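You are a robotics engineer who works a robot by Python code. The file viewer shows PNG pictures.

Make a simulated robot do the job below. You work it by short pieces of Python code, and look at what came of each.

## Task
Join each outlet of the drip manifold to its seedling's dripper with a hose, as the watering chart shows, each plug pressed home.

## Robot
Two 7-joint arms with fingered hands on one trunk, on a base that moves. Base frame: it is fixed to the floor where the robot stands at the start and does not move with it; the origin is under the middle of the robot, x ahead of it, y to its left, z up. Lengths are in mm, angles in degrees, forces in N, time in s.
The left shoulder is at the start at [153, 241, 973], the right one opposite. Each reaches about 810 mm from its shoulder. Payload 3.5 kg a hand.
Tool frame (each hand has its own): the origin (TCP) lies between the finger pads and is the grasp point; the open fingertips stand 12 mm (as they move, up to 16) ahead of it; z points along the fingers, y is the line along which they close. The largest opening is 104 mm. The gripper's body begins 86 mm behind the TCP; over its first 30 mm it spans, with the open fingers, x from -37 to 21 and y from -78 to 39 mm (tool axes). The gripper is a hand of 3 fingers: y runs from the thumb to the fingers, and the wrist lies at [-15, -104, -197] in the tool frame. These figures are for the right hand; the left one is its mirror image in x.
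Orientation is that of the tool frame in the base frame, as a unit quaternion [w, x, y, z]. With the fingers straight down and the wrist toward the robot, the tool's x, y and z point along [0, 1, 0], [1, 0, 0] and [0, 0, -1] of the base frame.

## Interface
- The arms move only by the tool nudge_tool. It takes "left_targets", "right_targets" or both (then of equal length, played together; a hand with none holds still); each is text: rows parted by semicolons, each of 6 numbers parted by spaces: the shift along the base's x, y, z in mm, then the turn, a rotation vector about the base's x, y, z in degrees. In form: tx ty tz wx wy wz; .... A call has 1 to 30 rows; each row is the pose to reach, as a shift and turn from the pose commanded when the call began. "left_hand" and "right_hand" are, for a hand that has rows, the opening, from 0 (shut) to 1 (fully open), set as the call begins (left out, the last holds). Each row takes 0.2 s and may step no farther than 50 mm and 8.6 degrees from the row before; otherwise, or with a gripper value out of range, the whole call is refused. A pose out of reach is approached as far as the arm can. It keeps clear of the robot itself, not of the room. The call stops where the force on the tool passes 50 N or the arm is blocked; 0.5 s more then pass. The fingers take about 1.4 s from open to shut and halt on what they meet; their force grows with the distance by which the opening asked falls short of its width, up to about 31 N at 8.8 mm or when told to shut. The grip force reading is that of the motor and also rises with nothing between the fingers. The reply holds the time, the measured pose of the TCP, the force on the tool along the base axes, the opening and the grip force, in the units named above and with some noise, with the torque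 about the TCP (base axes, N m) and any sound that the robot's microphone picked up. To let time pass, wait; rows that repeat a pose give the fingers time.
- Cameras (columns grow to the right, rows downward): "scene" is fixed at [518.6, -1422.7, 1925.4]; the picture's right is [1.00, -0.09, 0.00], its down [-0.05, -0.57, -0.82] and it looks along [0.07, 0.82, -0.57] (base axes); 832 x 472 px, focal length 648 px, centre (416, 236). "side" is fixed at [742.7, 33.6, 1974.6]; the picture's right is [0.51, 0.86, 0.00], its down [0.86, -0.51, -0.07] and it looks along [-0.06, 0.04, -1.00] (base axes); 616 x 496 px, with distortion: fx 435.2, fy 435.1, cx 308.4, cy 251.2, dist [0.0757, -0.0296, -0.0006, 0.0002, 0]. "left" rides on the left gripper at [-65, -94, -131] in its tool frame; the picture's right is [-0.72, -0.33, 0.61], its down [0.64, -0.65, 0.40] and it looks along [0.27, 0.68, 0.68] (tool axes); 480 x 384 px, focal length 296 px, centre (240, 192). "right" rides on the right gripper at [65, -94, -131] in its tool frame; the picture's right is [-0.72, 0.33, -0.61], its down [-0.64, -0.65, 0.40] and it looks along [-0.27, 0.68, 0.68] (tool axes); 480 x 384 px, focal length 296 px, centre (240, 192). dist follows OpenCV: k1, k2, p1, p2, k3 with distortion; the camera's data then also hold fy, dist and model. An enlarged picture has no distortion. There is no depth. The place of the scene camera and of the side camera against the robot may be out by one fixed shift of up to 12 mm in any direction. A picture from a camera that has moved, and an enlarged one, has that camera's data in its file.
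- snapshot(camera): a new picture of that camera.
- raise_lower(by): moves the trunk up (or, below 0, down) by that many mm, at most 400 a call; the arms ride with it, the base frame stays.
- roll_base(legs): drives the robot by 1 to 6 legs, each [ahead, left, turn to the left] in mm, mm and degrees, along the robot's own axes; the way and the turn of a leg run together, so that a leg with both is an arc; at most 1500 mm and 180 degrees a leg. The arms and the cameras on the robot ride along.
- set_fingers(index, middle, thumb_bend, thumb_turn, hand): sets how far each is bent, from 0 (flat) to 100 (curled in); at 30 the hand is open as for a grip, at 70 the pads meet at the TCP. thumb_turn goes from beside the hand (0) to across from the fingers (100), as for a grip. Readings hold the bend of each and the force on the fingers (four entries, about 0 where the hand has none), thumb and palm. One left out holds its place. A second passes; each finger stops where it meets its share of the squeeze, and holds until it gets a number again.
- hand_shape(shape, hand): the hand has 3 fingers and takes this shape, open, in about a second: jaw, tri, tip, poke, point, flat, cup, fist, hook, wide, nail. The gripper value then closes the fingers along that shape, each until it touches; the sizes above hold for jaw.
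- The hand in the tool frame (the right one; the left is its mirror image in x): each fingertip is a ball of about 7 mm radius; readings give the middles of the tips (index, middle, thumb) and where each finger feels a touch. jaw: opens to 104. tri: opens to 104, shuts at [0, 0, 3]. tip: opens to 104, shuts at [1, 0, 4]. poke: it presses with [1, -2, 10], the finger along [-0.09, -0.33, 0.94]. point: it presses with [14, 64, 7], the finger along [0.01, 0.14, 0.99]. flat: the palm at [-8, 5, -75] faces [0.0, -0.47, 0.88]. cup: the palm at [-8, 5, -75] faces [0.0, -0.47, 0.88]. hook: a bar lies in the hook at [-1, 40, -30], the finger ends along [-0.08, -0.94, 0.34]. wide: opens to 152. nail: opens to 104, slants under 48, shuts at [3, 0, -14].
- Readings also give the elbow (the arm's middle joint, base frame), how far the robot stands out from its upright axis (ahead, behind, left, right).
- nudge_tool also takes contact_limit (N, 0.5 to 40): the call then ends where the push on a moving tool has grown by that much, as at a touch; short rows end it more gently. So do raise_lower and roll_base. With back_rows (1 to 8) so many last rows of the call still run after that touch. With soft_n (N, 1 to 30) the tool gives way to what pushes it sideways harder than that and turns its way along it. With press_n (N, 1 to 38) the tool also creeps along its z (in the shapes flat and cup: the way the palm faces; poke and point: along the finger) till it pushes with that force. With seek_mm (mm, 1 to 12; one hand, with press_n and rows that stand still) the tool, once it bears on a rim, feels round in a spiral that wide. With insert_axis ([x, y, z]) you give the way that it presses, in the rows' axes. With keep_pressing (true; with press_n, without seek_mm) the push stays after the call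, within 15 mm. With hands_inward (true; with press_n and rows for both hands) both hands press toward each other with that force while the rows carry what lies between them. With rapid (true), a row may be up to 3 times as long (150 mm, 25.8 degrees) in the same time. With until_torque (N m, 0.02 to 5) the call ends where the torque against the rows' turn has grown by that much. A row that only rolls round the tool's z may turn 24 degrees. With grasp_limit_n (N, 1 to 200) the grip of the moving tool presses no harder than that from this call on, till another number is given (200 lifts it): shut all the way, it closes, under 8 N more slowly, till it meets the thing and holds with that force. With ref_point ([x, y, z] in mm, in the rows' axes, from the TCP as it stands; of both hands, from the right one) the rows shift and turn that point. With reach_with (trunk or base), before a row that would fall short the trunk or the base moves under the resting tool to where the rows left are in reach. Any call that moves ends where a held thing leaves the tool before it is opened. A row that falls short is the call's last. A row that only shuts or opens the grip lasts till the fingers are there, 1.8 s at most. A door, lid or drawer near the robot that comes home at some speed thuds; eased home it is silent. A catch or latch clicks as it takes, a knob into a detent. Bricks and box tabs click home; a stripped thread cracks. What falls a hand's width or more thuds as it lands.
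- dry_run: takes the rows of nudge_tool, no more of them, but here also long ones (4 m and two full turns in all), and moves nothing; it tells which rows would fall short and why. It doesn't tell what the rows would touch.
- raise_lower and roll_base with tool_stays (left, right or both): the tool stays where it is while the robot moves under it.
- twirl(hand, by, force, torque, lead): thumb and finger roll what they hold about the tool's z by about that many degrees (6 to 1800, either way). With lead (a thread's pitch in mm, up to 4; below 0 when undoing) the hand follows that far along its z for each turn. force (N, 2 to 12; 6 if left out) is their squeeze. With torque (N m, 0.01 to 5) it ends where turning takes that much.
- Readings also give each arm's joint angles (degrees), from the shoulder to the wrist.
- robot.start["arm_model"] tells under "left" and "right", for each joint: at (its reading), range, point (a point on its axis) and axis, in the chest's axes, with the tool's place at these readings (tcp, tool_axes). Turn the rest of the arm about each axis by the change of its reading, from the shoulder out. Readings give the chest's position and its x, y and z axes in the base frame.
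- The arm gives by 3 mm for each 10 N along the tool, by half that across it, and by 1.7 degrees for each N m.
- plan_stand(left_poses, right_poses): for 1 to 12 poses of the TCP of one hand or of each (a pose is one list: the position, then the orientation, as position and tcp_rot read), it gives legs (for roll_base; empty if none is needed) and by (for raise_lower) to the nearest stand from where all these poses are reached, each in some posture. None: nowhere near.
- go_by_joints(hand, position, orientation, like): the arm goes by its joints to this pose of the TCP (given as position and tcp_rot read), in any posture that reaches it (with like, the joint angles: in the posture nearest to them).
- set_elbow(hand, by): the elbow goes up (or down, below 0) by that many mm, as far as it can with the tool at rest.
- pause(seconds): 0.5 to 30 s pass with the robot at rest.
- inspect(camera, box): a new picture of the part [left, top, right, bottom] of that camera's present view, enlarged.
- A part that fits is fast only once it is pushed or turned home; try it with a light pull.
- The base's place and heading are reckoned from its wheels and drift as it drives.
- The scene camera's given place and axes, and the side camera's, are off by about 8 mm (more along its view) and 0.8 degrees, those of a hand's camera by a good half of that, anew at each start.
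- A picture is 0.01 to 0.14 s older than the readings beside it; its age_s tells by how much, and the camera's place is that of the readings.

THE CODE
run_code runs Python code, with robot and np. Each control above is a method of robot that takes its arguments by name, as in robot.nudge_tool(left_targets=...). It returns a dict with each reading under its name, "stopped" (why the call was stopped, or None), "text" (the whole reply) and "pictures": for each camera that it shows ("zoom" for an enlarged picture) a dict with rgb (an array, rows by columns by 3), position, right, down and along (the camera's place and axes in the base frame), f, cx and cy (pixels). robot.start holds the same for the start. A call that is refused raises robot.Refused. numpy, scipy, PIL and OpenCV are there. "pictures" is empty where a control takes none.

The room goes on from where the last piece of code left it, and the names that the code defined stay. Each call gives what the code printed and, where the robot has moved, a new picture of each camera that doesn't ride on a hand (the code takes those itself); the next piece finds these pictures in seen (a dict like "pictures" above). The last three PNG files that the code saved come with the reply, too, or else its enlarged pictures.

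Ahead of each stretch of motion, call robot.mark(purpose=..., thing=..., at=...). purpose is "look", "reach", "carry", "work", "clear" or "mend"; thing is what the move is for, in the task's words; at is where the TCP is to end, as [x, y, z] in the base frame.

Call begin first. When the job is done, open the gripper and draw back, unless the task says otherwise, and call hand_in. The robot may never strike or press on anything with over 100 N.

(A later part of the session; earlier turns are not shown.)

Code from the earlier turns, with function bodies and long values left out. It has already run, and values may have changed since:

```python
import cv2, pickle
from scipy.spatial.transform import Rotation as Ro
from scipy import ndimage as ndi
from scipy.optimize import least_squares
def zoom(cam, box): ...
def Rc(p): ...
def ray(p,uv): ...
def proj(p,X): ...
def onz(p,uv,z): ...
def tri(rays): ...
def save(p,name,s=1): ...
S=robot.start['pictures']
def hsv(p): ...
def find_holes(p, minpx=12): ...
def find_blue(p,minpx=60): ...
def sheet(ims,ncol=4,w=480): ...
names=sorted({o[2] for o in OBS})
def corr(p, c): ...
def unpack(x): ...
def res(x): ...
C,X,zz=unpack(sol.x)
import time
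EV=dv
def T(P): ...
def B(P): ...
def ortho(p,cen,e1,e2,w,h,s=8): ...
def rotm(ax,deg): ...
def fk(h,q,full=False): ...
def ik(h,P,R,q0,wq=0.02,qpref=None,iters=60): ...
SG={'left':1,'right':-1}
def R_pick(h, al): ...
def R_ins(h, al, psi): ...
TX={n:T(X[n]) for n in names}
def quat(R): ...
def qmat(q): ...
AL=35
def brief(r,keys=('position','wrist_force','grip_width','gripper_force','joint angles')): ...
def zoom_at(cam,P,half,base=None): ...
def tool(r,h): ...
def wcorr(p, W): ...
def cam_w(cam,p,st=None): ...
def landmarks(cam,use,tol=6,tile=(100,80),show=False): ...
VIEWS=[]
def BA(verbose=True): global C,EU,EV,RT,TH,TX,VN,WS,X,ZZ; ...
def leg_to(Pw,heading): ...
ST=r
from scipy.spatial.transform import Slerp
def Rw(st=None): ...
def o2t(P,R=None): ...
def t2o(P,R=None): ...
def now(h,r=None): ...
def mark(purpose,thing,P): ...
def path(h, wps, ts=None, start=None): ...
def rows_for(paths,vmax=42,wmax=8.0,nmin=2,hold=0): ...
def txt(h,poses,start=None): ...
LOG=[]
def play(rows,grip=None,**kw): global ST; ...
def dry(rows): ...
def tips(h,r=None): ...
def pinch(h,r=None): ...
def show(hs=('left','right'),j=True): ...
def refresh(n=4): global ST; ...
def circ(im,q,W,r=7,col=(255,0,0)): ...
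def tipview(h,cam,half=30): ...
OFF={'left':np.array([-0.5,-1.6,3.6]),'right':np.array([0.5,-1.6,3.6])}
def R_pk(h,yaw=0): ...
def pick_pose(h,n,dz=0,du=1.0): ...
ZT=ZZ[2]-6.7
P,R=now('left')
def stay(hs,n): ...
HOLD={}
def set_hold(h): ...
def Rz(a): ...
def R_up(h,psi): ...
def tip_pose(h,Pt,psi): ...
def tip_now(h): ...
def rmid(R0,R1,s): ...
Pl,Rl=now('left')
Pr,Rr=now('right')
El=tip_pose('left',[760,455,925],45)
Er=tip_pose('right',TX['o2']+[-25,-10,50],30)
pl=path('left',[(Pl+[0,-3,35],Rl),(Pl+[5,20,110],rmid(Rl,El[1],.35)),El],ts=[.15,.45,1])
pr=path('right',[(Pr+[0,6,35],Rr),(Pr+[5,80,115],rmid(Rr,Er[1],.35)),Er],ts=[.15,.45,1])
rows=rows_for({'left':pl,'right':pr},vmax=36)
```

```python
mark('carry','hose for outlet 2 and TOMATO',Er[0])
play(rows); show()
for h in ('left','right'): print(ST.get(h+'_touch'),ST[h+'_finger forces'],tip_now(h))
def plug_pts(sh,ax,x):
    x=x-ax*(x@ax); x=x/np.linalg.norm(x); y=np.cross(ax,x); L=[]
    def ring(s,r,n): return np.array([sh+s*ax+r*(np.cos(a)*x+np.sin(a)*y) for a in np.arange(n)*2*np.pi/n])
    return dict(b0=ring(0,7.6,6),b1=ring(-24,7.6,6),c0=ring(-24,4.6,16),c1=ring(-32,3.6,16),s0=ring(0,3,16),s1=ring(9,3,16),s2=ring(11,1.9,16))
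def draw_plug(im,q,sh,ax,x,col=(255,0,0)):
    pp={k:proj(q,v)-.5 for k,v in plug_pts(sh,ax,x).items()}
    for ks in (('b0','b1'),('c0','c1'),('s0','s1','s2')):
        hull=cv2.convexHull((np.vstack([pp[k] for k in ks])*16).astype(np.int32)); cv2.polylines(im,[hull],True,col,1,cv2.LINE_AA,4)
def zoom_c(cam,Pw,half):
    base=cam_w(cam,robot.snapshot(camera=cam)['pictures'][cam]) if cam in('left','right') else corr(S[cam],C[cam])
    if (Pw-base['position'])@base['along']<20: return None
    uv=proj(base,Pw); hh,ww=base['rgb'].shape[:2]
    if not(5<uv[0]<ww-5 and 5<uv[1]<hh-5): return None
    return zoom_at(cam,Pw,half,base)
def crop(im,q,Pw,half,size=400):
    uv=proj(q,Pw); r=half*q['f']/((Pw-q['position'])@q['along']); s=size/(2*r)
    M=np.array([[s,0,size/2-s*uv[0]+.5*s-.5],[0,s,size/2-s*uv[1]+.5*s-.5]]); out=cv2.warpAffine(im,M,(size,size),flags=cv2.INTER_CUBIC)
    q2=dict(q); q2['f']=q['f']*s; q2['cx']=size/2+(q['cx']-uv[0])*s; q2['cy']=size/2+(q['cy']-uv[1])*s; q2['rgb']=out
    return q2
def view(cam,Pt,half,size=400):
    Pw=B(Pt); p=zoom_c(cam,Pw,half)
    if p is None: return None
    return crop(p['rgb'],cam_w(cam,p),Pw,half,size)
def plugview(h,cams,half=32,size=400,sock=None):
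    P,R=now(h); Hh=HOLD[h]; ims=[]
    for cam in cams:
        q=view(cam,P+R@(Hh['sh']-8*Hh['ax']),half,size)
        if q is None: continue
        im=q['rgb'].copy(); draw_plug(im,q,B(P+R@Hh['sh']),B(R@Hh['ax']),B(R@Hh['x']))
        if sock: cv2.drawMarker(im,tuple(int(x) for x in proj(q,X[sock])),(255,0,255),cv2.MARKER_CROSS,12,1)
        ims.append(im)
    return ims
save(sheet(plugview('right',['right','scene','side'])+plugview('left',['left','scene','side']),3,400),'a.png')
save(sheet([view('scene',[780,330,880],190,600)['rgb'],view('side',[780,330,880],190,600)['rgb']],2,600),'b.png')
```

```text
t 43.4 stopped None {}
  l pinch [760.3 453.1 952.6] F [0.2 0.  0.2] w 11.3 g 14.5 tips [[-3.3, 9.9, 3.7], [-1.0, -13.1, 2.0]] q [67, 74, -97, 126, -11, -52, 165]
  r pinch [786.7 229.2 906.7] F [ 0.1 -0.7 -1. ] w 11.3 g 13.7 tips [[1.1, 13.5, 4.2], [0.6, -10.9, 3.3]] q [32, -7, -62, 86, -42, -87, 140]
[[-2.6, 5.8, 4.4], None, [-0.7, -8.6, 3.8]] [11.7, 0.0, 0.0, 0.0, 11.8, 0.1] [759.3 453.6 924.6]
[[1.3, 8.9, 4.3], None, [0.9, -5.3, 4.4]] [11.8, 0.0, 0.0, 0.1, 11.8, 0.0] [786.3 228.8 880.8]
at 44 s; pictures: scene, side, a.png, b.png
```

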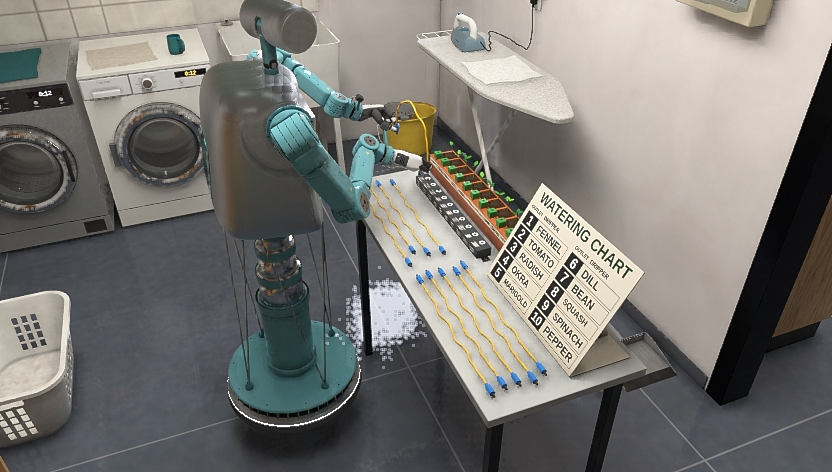

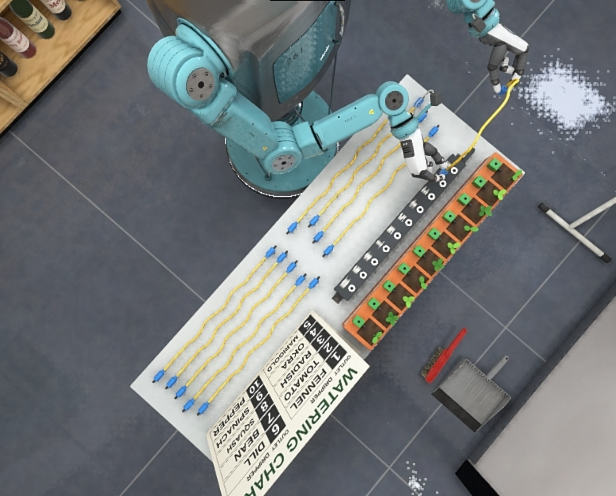

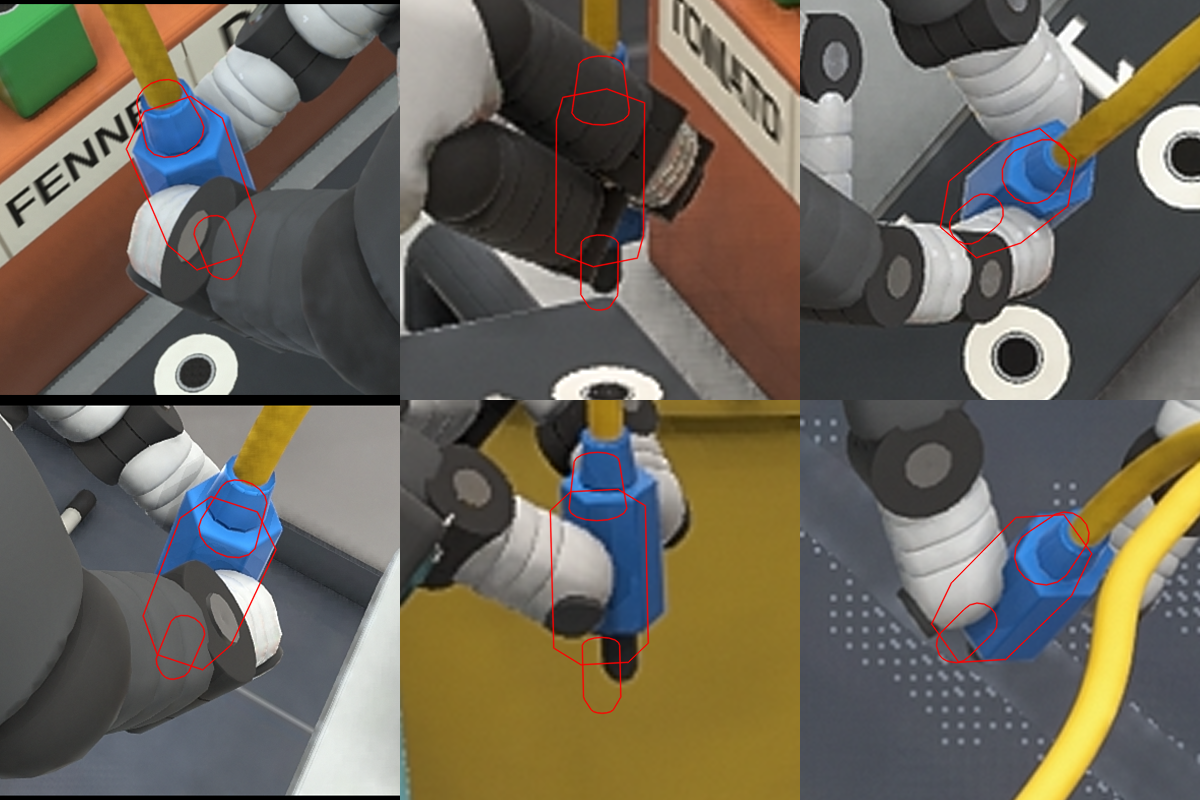

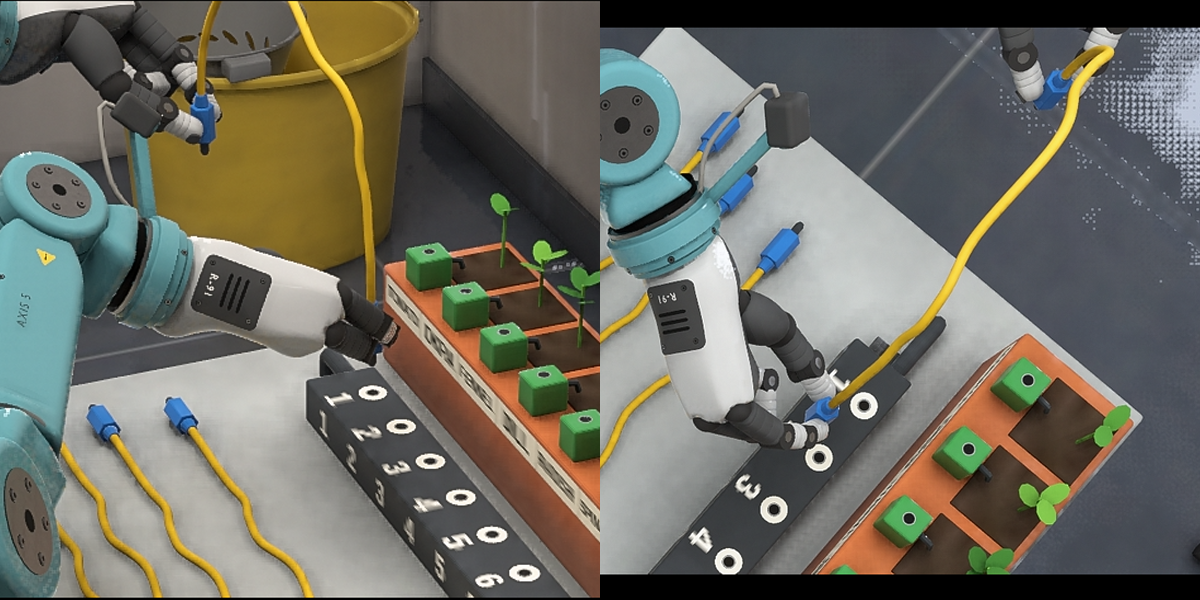

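```python
def blue_edge(q,c_uv,rad):
    H=hsv(q); rgb=q['rgb'].astype(float)
    sc=(rgb[...,2]-rgb[...,0])/(rgb[...,2]+rgb[...,0]+20); sc=ndi.gaussian_filter(sc,1.2)
    m=(sc>0.3)&(H[...,0]>95)&(H[...,0]<120)&(H[...,2]>45); m=ndi.binary_opening(m,iterations=2)
    L,n=ndi.label(m); keep=np.zeros_like(m)
    for i in range(1,n+1):
        ys,xs=np.nonzero(L==i)
        if len(xs)>30 and rad(np.c_[xs,ys]+.5): keep|=L==i
    keep=ndi.binary_fill_holes(keep)
    cs,_=cv2.findContours(keep.astype(np.uint8),cv2.RETR_EXTERNAL,cv2.CHAIN_APPROX_NONE)
    return np.vstack([c[:,0] for c in cs])[::3]+.5 if cs else np.zeros((0,2))
def sd_hull(pts,P):
    h=P[cv2.convexHull(P.astype(np.float32),returnPoints=False)[:,0]]; e=np.roll(h,-1,0)-h; nn=np.c_[e[:,1],-e[:,0]]; nn/=np.linalg.norm(nn,axis=1)[:,None]+1e-9
    if ((h.mean(0)-h)*nn).sum(1).mean()>0: nn=-nn
    return (np.einsum('pkj,kj->pk',pts[:,None]-h[None],nn)).max(1)
def sd_plug(q,pts,sh,ax,x):
    pp=plug_pts(sh,ax,x); s=q['f']/((sh-16*ax-q['position'])@q['along'])
    return np.minimum(sd_hull(pts,proj(q,np.vstack([pp['b0'],pp['b1']]))),sd_hull(pts,proj(q,np.vstack([pp['c0'],pp['c1']]))))/s
def fit_plug(qs,sh0,ax0,x0,sp=3.,sa=4.,so=.35,extra=None):
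    # world frame; qs: cropped views
    E=[]
    for q in qs:
        pts=blue_edge(q,None,lambda p:np.median(sd_plug(q,p[::5],sh0,ax0,x0))<3.5)
        if len(pts)>8: E.append((q,pts))
    y0=np.cross(ax0,x0); c0=sh0-14*ax0
    def pose(p):
        R=Ro.from_rotvec(np.radians(p[3]*x0+p[4]*y0)).as_matrix(); ax=R@ax0
        return c0+p[:3]+14*ax,ax,rotm(ax,p[5])@R@x0
    best=None
    for roll in (0,30):
        p=np.zeros(6+2*len(E)); p[5]=roll
        for c in (2.5,1.2,.6,.35):
            def f(p):
                r=[p[:3]/sp,p[3:5]/sa,p[6:]/so,[(p[5]-roll)/30]]; sh,ax,x=pose(p)
                for i,(q,pts) in enumerate(E):
                    s=q['f']/((c0-q['position'])@q['along']); d=sd_plug(q,pts+p[6+2*i:8+2*i]*s,sh,ax,x)+0.08
                    d=np.where(d>0,d/np.sqrt(np.sqrt(1+(d/1.)**2)),d/np.sqrt(1+(d/c)**2)); r.append(d/.2*np.sqrt(3/s/2.))
                if extra: r.append(extra(sh,ax))
                return np.concatenate(r)
            s_=least_squares(f,p,diff_step=None,x_scale=1.0,max_nfev=25); p=s_.x
        if best is None or s_.cost<best.cost: best=s_
    p=best.x; cov=np.linalg.inv(best.jac.T@best.jac)
    return pose(p),p,np.sqrt(np.diag(cov))[:6],len(E)
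def measure(h,cams=None,update=True,sock=None,size=360,verbose=True):
    cams=cams or [h,'scene','side','left' if h=='right' else 'right']
    P,R=now(h); Hh=HOLD[h]; qs=[q for q in (view(c,P+R@(Hh['sh']-10*Hh['ax']),30,size) for c in cams) if q is not None]
    (sh,ax,x),p,sd,n=fit_plug(qs,B(P+R@Hh['sh']),B(R@Hh['ax']),B(R@Hh['x'])); ims=[]
    for q in qs:
        im=q['rgb'].copy(); draw_plug(im,q,sh,ax,x)
        if sock: cv2.drawMarker(im,tuple(int(v) for v in proj(q,X[sock])),(255,0,255),cv2.MARKER_CROSS,12,1)
        ims.append(im)
    new=dict(sh=R.T@(T(sh)-P),ax=R.T@T(ax),x=R.T@T(x))
    if verbose: print(h,'views',n,'shift',T(p[:3]),'tilt',p[3:6],'sd',sd,'offs',p[6:],'tip',T(sh+11*ax),'axis deg',np.degrees(T(ax)[:2]))
    if update: HOLD[h]=new
    return ims
HOLD0={h:dict(HOLD[h]) for h in HOLD}
t0=time.time()
ims=measure('right')+measure('left'); save(sheet(ims,4,360),'a.png'); print(time.time()-t0,HOLD)
base,out=landmarks('right',[n for n in names if n[0] in 'od'],tol=6); print([(n,np.round(e,1).tolist()) for n,p,uv,e in out])
VIEWS.append(dict(cam='right',st=1,obs=[(n,p,uv) for n,p,uv,e in out]))
base,out=landmarks('left',[n for n in names if n[0] in 'od'],tol=6); print([(n,np.round(e,1).tolist()) for n,p,uv,e in out])
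VIEWS.append(dict(cam='left',st=1,obs=[(n,p,uv) for n,p,uv,e in out]))
```

```text
right views 3 shift [ 0.3 -0.4  5. ] tilt [-4.1 -0.2 -5.1] sd [0.3 0.3 0.5 1.2 1.2 1.6] offs [-0.7  0.4 -0.  -0.5 -1.   0.6] tip [785.  227.6 885.9] axis deg [-3.5 -1.9]
left views 3 shift [2.3 0.9 3.6] tilt [-0.7  2.8  2.3] sd [0.2 0.3 0.3 0.3 0.4 1.2] offs [ 0.1 -0.2  0.1  0.5  0.  -0.3] tip [762.7 455.2 928.3] axis deg [2.6 1.7]
45.931617736816406 {'left': {'sh': array([ 8.7,  0.8, 10.7]), 'ax': array([0.8, 0. , 0.6]), 'x': array([-0.1,  1. ,  0. ])}, 'right': {'sh': array([-8.1,  1.7,  8.2]), 'ax': array([-0.9, -0. ,  0.5]), 'x': array([0. , 1. , 0.1])}}
[('d8', [5.2, -0.8]), ('d9', [5.4, -0.9]), ('d6', [4.7, -0.7]), ('d7', [4.9, -0.7]), ('o10', [5.7, -0.7]), ('o9', [5.5, -0.6]), ('d4', [4.2, -0.6]), ('d5', [4.4, -0.6]), ('d3', [4.2, -0.5]), ('d2', [4.5, -0.5]), ('o2', [4.5, -0.1]), ('d1', [5.0, -0.3]), ('o1', [4.7, 0.0])]
[('d1', [-1.5, 0.5]), ('d2', [-1.7, 0.6])]
at 44 s; pictures: a.png
```

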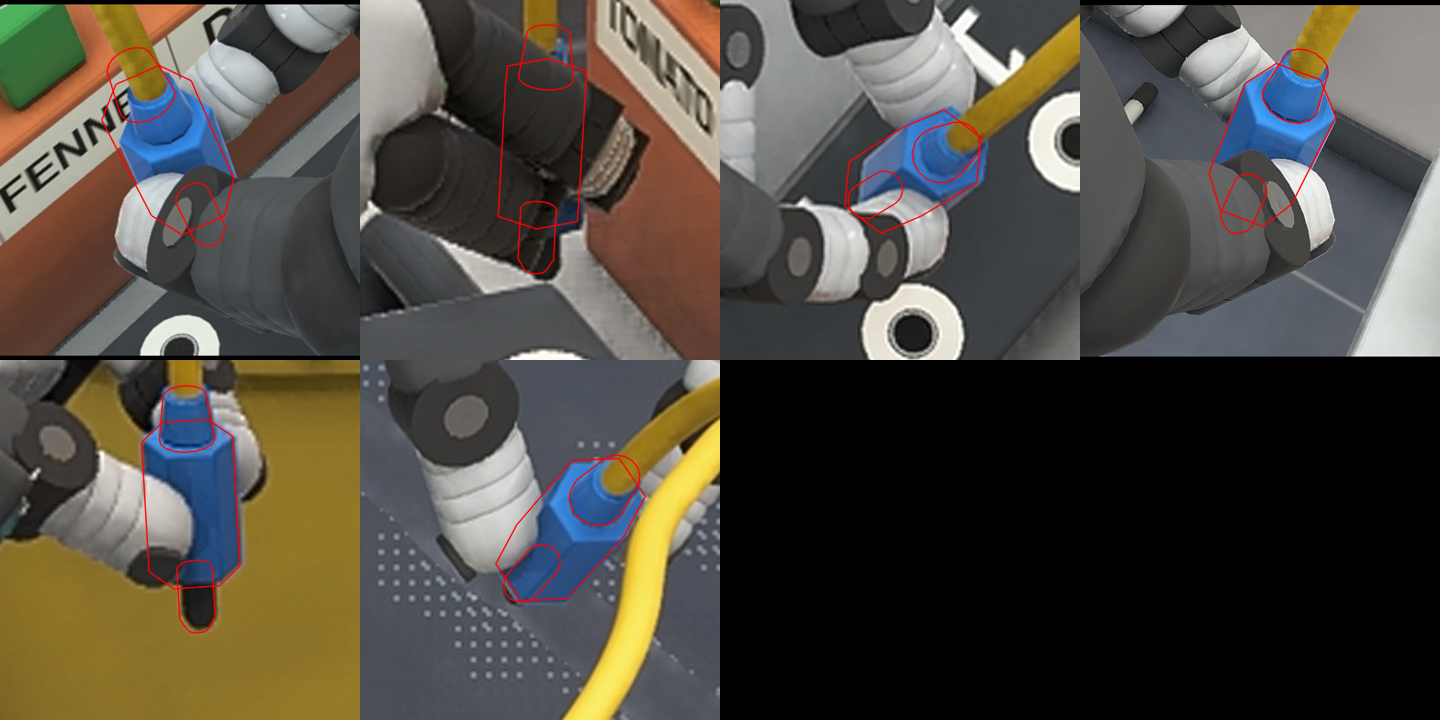

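```python
t0=time.time(); BA(); print(time.time()-t0)
with np.printoptions(precision=2): print(VN)
HOLD={h:dict(HOLD0[h]) for h in HOLD0}
ims=measure('right')+measure('left'); save(sheet(ims,4,360),'a.png'); print(time.time()-t0,HOLD)
```

```text
cost 38.9 n 185 z [830.37 892.73 809.56] [0.56 0.5  0.66] TH 17.55 o1 [807.75 283.99 830.38] o10 [ 807.78 -130.41  830.37] d1 [868.89 337.92 892.75]
  side [-11.46  -4.59  -1.72   0.04  -0.31  -0.32] +- [1.75 2.13 1.3  0.09 0.09 0.08]
  scene [-13.81   2.41  -4.57  -0.51   0.69   0.34] +- [2.66 1.94 2.9  0.05 0.08 0.09]
  right [-3.37 -0.56  3.81  0.21 -0.37  0.03] +- [0.52 0.43 0.72 0.08 0.07 0.07]
  left [-3.07  4.25 -3.13  0.07  0.05 -0.06] +- [0.51 0.67 0.62 0.09 0.08 0.06]
 W {0: array([0., 0., 0.]), 1: array([-0.53,  4.91, -0.12])} view noise max [0.22 0.34 0.32 0.07 0.06 0.08]
1.1301283836364746
[[ 0.07 -0.06  0.13 -0.03  0.    0.04]
 [ 0.05  0.1  -0.04  0.07  0.01 -0.08]
 [ 0.    0.11  0.01  0.07 -0.01  0.01]
 [ 0.06 -0.09 -0.03 -0.05 -0.03 -0.01]
 [ 0.17  0.06 -0.25 -0.01 -0.06 -0.06]
 [ 0.19  0.34 -0.26  0.06 -0.05  0.06]
 [-0.08 -0.09  0.01 -0.02  0.01  0.02]
 [-0.11 -0.22  0.04 -0.05  0.02  0.02]
 [-0.22 -0.11  0.32 -0.01  0.04  0.  ]
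 [-0.19  0.02  0.07  0.    0.06 -0.01]
 [ 0.    0.    0.    0.    0.    0.  ]]
right views 3 shift [-2.3  2.3  0.9] tilt [-0.5 -0.1 -4.3] sd [0.2 0.3 0.4 0.5 0.5 1.6] offs [-0.2 -0.2  0.3  0.4 -0.2 -0.3] tip [784.  232.2 881.7] axis deg [-0.4 -0.2]
left views 3 shift [-1.2 -1.2  4.8] tilt [-0.5  2.9  1.7] sd [0.2 0.3 0.3 0.3 0.4 1.2] offs [-0.4 -0.1  0.5  0.  -0.3 -0.1] tip [759.4 454.4 929.5] axis deg [2.6 1.9]
43.35912370681763 {'left': {'sh': array([ 8.3, -3.2,  9. ]), 'ax': array([0.8, 0. , 0.6]), 'x': array([-0.1,  1. ,  0. ])}, 'right': {'sh': array([-11.5,  -2. ,  10.4]), 'ax': array([-0.8, -0. ,  0.6]), 'x': array([0. , 1. , 0.1])}}
at 44 s; pictures: a.png
```

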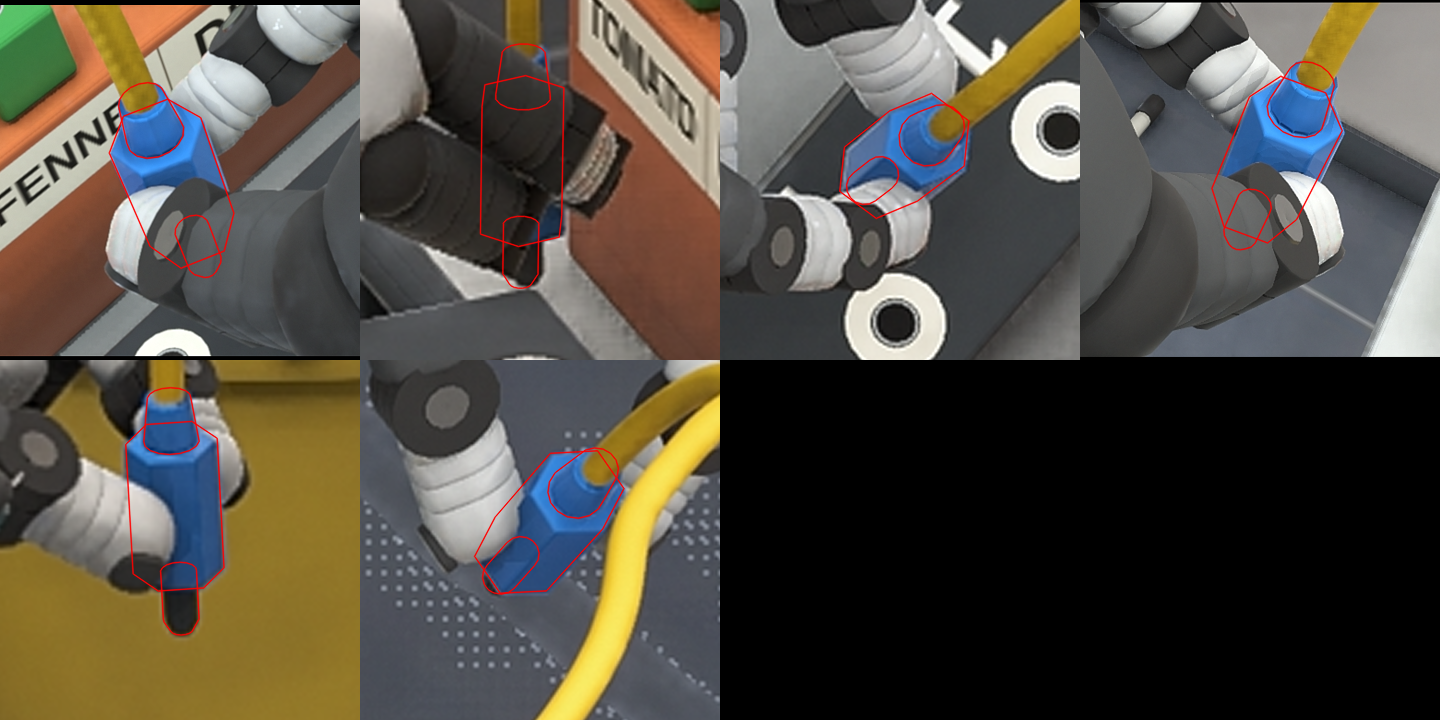

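```python
h='right'
E=tip_pose(h,TX['o2']+[0,0,4],30); M_=tip_pose(h,TX['o2']+[-2,0,18],30)
rows=rows_for({h:path(h,[M_,E])},vmax=18)
mark('carry','plug into outlet 2',E[0])
play(rows); show((h,)); print(tip_now(h)-TX['o2'])
ims=measure(h,sock='o2'); save(sheet(ims,4,400),'a.png'); print(tip_now(h)-TX['o2'])
```

```text
t 45.3 stopped None {}
  r pinch [809.3 235.3 860.3] F [ 0.8  0.7 -0.1] w 12.5 g 14.4 tips [[0.7, 13.0, 3.5], [0.2, -11.8, 2.8]] q [42, -5, -74, 71, -31, -84, 156]
[-0.3 -0.9  4.9]
right views 3 shift [ 0.4  0.  -2. ] tilt [0.6 1.4 4.3] sd [0.3 0.3 0.5 0.4 0.6 1.6] offs [ 0.1  0.   0.2 -0.   0.1 -0.1] tip [808.5 236.7 833.4] axis deg [ 1.2 -0.6]
[ 0.7 -1.2  3. ]
at 46 s; pictures: scene, side, a.png
```

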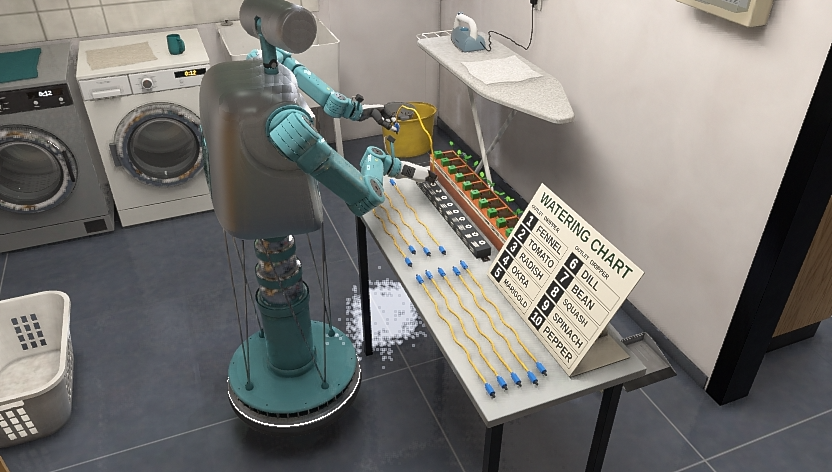

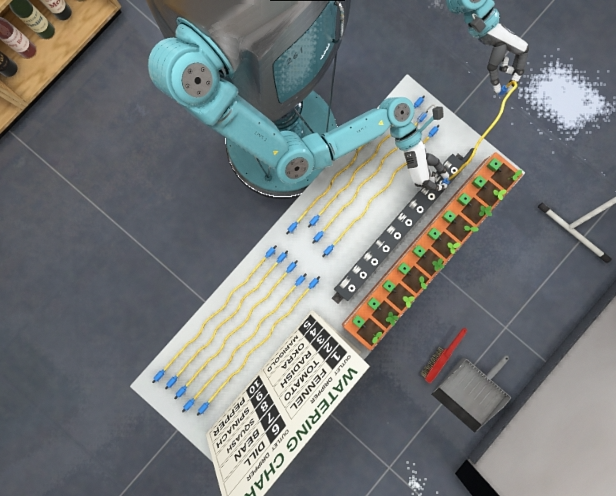

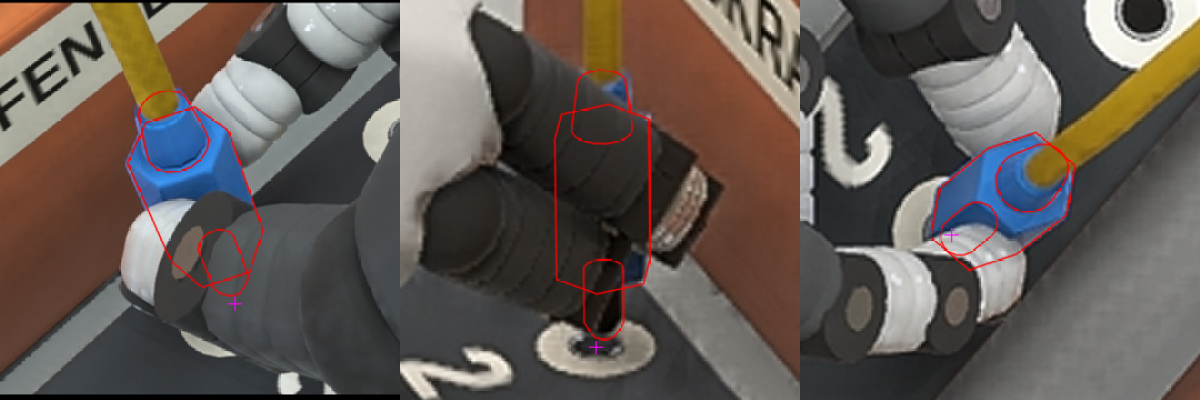

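```python
P,R=now(h); d=TX['o2']-tip_now(h); d[2]=0
rows={h:[(P+d+[0,0,-z],R) for z in (1,4,8,12)]}
mark('work','press plug into outlet 2',rows[h][-1][0])
play(rows,contact_limit=5); show((h,),False); print(tip_now(h)-TX['o2'],ST[h+'_ft_torque'],ST[h+'_touch'],ST[h+'_finger forces']); print([k for k in ST if not k.startswith(('left','right'))])
save(sheet(plugview(h,[h,'scene','side'],sock='o2'),3,400),'a.png')
```

```text
t 46.9 stopped None {}
  r pinch [807.7 237.8 850.6] F [-0.7  0.5  1.4] w 12.7 g 26.5 tips [[2.7, 11.9, 3.4], [1.0, -10.6, 2.9]]
[-1.5  1.  -7.9] [0.02, 0.07, -0.01] [[2.8, 8.6, 3.7], None, [1.9, -7.2, 3.9]] [15.0, 0.0, 0.0, 0.1, 15.9, 0.1]
['stopped', 'text', 'time_s', 'trunk travel left (down, up)', 'robot x, y, heading', 'stands out', 'chest position', 'chest axes', 'pictures']
at 47 s; pictures: scene, side, a.png
```

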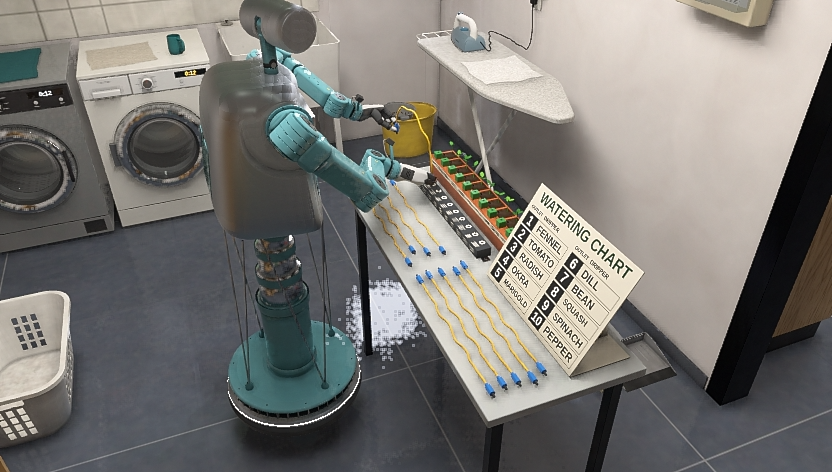

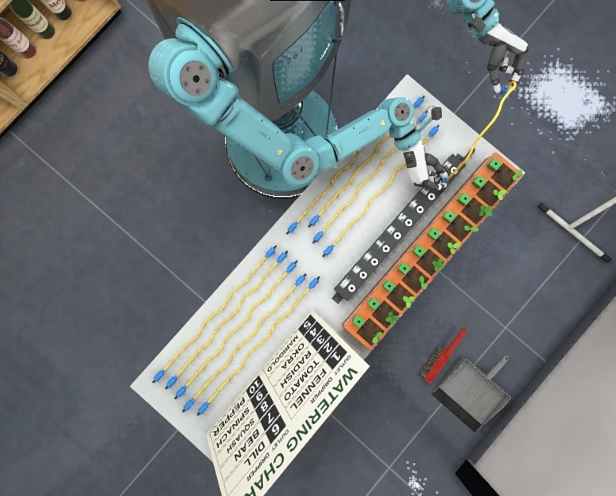

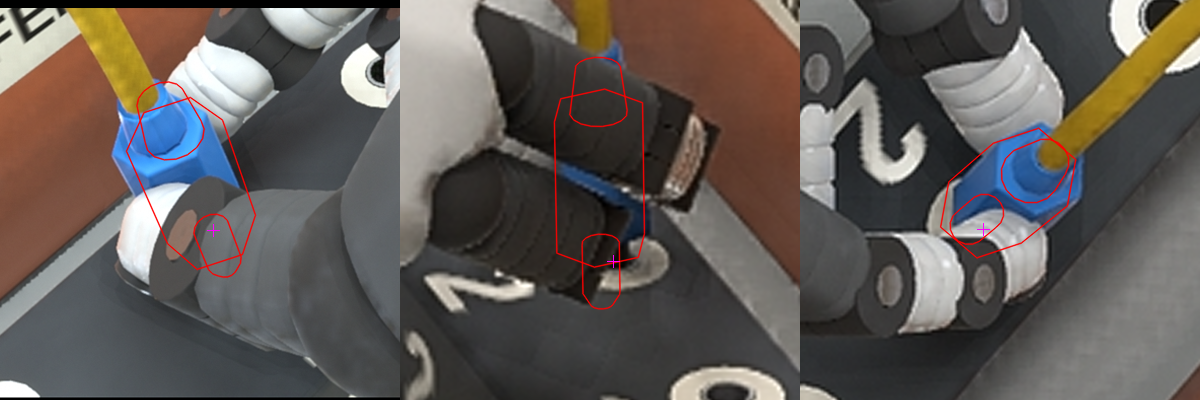

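```python
def press(h,N=14,seek=2,n=3):
    global ST
    a=dict(press_n=N,insert_axis=[0,0,-1]); 
    if seek: a['seek_mm']=seek
    ST=robot.nudge_tool(**{h+'_targets':'; '.join(['0 0 0 0 0 0']*n)},**a); LOG.append(ST['text'])
    print({k:v for k,v in ST.items() if not k.startswith(('left','right','chest','trunk','robot','stands','pictures','text'))})
press(h,12); show((h,),False); print(tip_now(h)-TX['o2'],ST[h+'_ft_torque'],ST[h+'_touch'],ST[h+'_finger forces']); print(ST['text'][:300], '...', ST['text'][-300:])
def sockview(n,cams,half=32,size=400):
    ims=[]
    for cam in cams:
        q=view(cam,TX[n]+[0,0,10],half,size)
        if q is None: continue
        im=q['rgb'].copy(); draw_plug(im,q,X[n],np.array([0,0,-1.]),EV); ims.append(im)
    return ims
save(sheet(sockview('o2',[h,'scene','side']),3,400),'a.png')
```

```text
{'stopped': 'stopped in row 3 (right hand): it sank and bears again, or is held from two sides; the commanded pose is now the measured one', 'time_s': 51.4, 'the right tool went since the first touch': [-0.3, -2.0, -6.6], 'heard': 'snap', 'stopped in row 3 (right hand)': 'it sank and bears again, or is held from two sides; the commanded pose is now the measured one'}
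t 51.4 stopped stopped in row 3 (right hand): it sank and bears again, or is held from two sides; the commanded pose is now the measured one {}
  r pinch [806.5 235.4 845.2] F [-1.3  0.2  3. ] w 11.2 g 30.9 tips [[1.1, 10.6, 1.5], [1.9, -9.2, 2.4]]
[ -1.   -1.2 -13.7] [-0.01, -0.02, -0.06] [[1.5, 7.7, 3.1], None, [3.0, -5.4, 4.1]] [24.2, 0.0, 0.1, 0.0, 22.8, 0.0]
time_s: 51.4
left_position: [585.1, 660.2, 952.4]
left_tcp_rot: [0.45, 0.201, 0.864, -0.096]
left_wrist_force: [0.3, 1.1, -0.4]
left_mean force: [0.01, 0.2, -0.19]
left_ft_torque: [0.01, 0.01, -0.01]
left_grip_width: 11.3
left_gripper_force: 14.0
left_shape: tip
left_bend: [67.0, 100.0, 64.0, 100.0] ... : [569.0, 240.0, 588.0, 298.0]
chest position: [224.5, 251.6, 1231.7]
chest axes: [[0.9481, 0.2992, -0.1074], [-0.3009, 0.9537, 0.0001], [0.1025, 0.0323, 0.9942]]
heard: snap
stopped in row 3 (right hand): it sank and bears again, or is held from two sides; the commanded pose is now the measured one
at 52 s; pictures: scene, side, a.png
```

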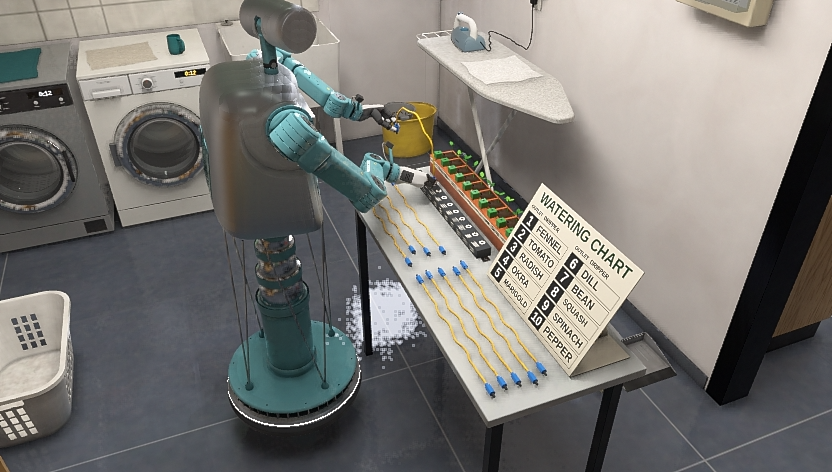

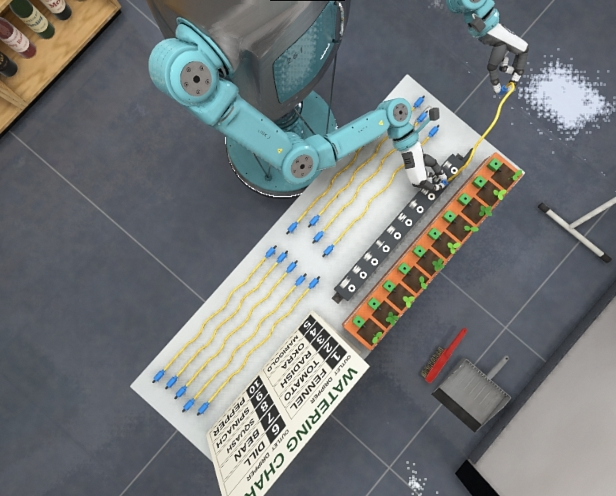

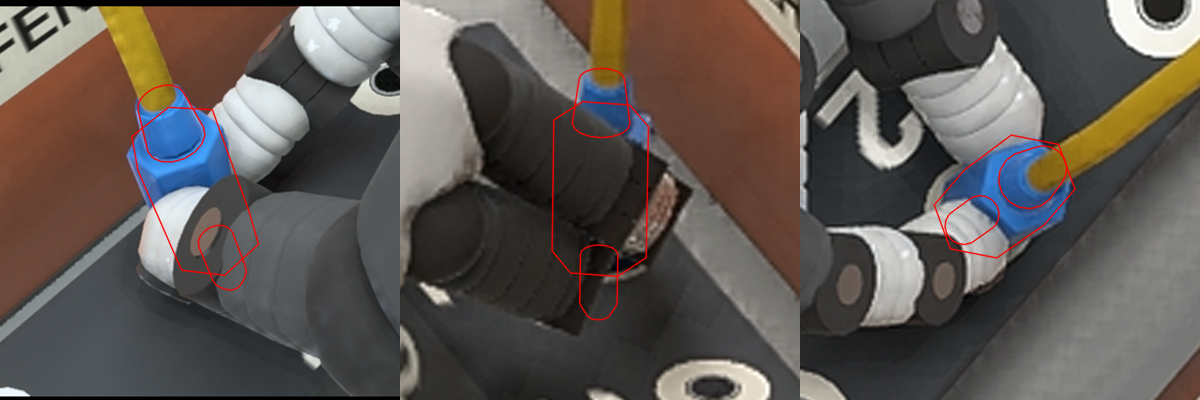

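```python
P,R=now(h)
mark('work','light pull on the plug in outlet 2',P+[0,0,5])
play({h:[(P+[0,0,z],R) for z in (2,3.5,5,6)]},contact_limit=3.5); show((h,),False); print(now(h)[0]-P,ST.get('heard'))
save(sheet(sockview('o2',[h,'scene','side']),3,400),'a.png')
```

```text
t 53.0 stopped stopped in row 4 (right hand): the force on the tool changed by as much as was asked; the commanded pose now lies on the row's line, as far along as the tool got {}
  r pinch [805.9 236.  845. ] F [-1.   0.3 -1.5] w 10.5 g 31.2 tips [[1.1, 10.6, 1.5], [0.2, -10.4, 1.9]]
[0.2 0.4 0.4] None
at 53 s; pictures: scene, side, a.png
```

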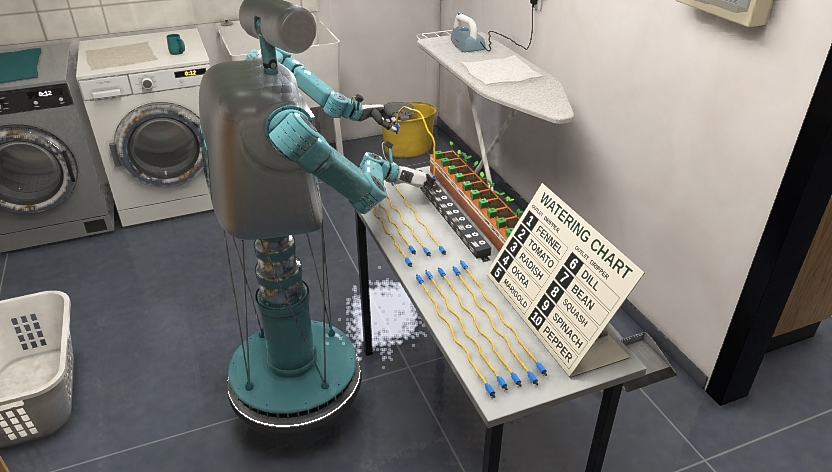

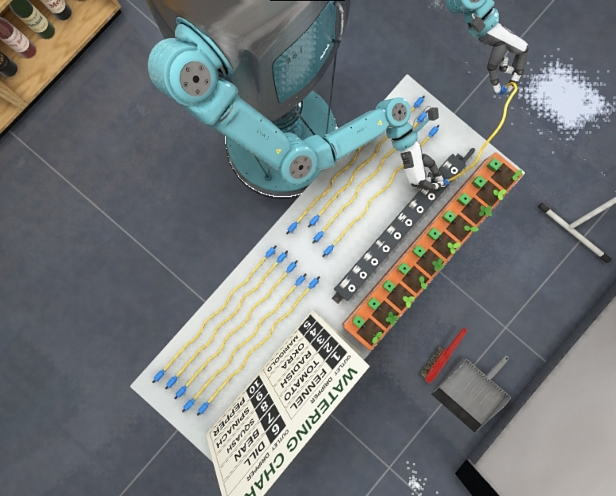

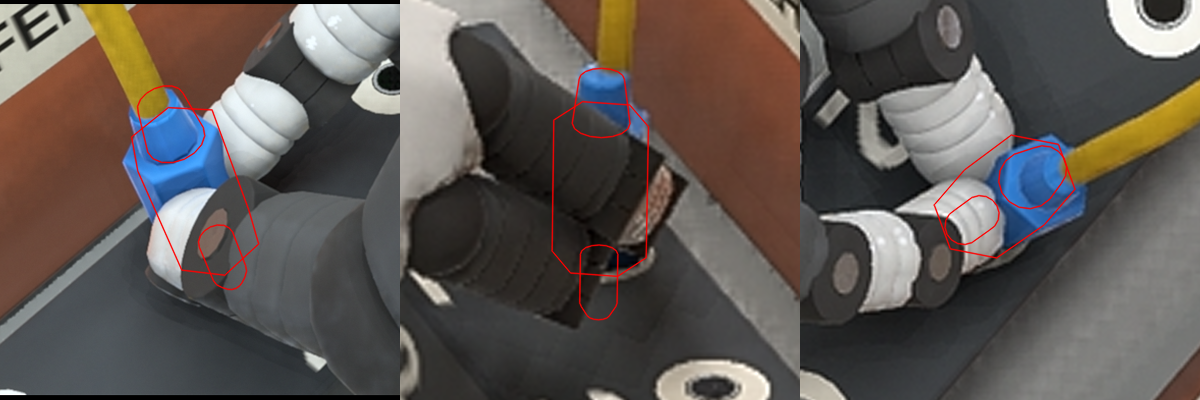

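```python
P,R=now(h); zb=-R[:,2].copy(); zb[2]=0; zb/=np.linalg.norm(zb)
Eh=pick_pose('right','A4R',70)
pr=path(h,[(P+zb*22+[0,0,8],R),(P+zb*70+[0,-25,45],R),Eh],ts=[.12,.28,1])
rows=rows_for({h:pr},vmax=42); rows[h]=[(P,R)]*2+rows[h]; print(len(rows[h]))
mark('clear','plug in outlet 2',Eh[0])
play(rows,grip={h:.25}); show((h,)); print(ST.get('heard'))
save(sheet(sockview('o2',['scene','side','left']),3,400),'a.png')
h='left'
E=tip_pose(h,TX['d1']+[0,0,5],35); M_=tip_pose(h,TX['d1']+[-14,14,32],37)
rows=rows_for({h:path(h,[M_,E])},vmax=28); print(dry(rows))
```

```text
37
t 62.9 stopped None {}
  r pinch [698.1 -91.9 880.5] F [ 0.8 -0.1  0.3] w 25.9 g 0.1 tips [[0.2, 18.9, 3.9], [-0.6, -22.2, 2.1]] q [58, 45, -84, 121, 8, -103, 59]
None
every row is in reach
left fingertips at the last pose, as now bent (base frame): [[733.0, 592.0, 920.0], [674.0, 597.0, 948.0], [724.0, 570.0, 921.0]]
at 63 s; pictures: scene, side, a.png
```

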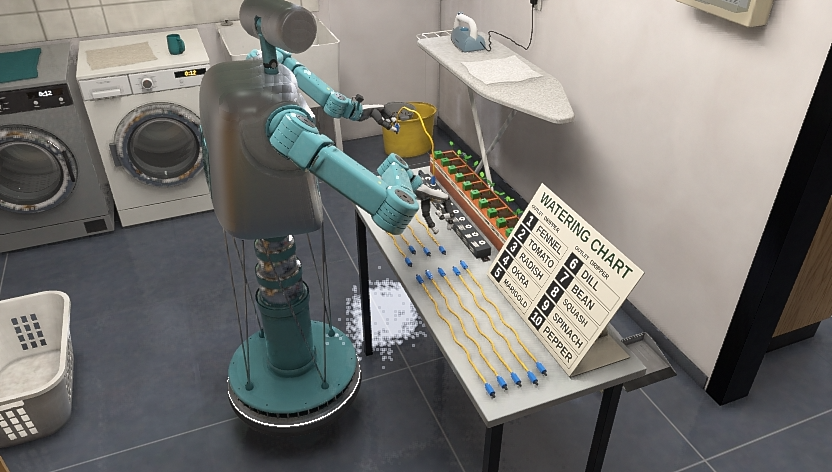

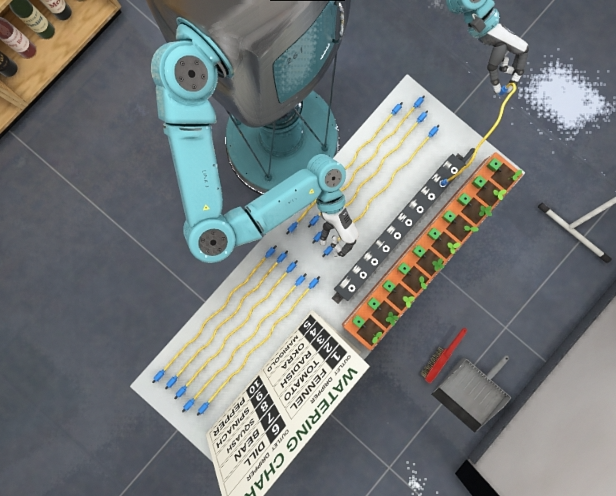

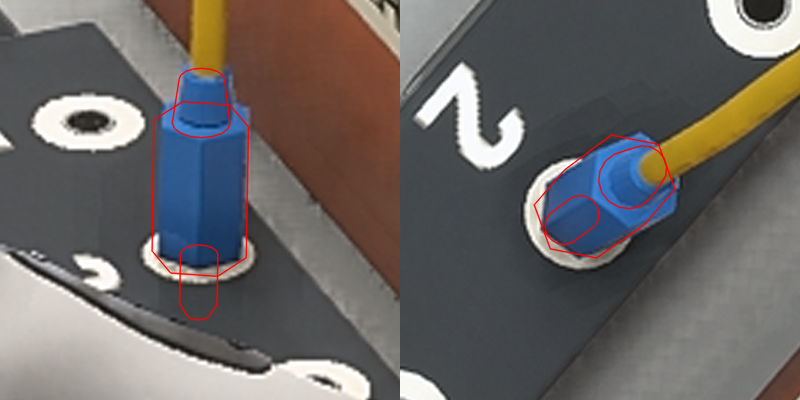

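```python
def rows_for(paths,vmax=42,wmax=8.0,v0=12,v1=8,acc=9,hold=0):
    s=np.linspace(0,1,801); ds=np.zeros(800); D={}
    for h,f in paths.items():
        P,R=f(s); r=Ro.from_matrix(R)
        ds=np.maximum(ds,np.maximum(np.linalg.norm(np.diff(P,axis=0),axis=1),np.degrees((r[1:]*r[:-1].inv()).magnitude())*vmax/wmax))
    L=np.r_[0,np.cumsum(ds+1e-6)]; m=(L[1:]+L[:-1])/2
    v=np.minimum(vmax,np.minimum(np.sqrt(v0**2+2*acc*m),np.sqrt(v1**2+2*acc*(L[-1]-m)))); t=np.r_[0,np.cumsum((ds+1e-6)/v)]
    n=int(np.ceil(t[-1])); si=np.interp(np.arange(1,n+1)*t[-1]/n,t,s); out={}
    for h,f in paths.items():
        P,R=f(si); out[h]=list(zip(P,R))+[(P[-1],R[-1])]*hold
    return out
rows=rows_for({h:path(h,[M_,E])},vmax=32,v1=5); print(len(rows[h]))
mark('carry','plug into the TOMATO dripper',E[0])
play(rows); show((h,)); print(tip_now(h)-TX['d1'],ST[h+'_touch'])
base,out=landmarks(h,[n for n in names if n[0] in 'od' and n!='o2'],tol=5); print([(n,np.round(e,1).tolist()) for n,p,uv,e in out])
VIEWS.append(dict(cam=h,st=1,obs=[(n,p,uv) for n,p,uv,e in out])); BA(False)
ims=measure(h,cams=[h,'scene','side'],sock='d1'); save(sheet(ims,4,400),'a.png'); print(tip_now(h)-TX['d1'])
save(sheet([view('scene',[830,280,930],170,500)['rgb'],view('side',[830,280,930],170,500)['rgb']],2,500),'b.png')
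```

```text
8
t 65.3 stopped None {}
  l pinch [871.1 340.  919.6] F [ 0.5 -0.1  0.5] w 11.3 g 13.3 tips [[-1.0, 11.7, 3.3], [-1.9, -12.9, 2.1]] q [57, 38, -77, 100, -3, -68, 154]
[ 0.  -0.1  4.4] [[-2.4, 7.2, 4.1], None, [-1.1, -8.1, 2.9]]
[('d2', [2.1, -0.5])]
left views 3 shift [1.9 0.9 0.2] tilt [ 2.7 -8.9 -8.2] sd [0.2 0.4 0.4 0.2 0.7 0.8] offs [-0.2  0.4  0.4 -0.4 -0.1 -0.2] tip [867.6 336.9 897.7] axis deg [-7.4 -5.6]
[-2.4 -1.6  5. ]
at 65 s; pictures: scene, side, a.png, b.png
```

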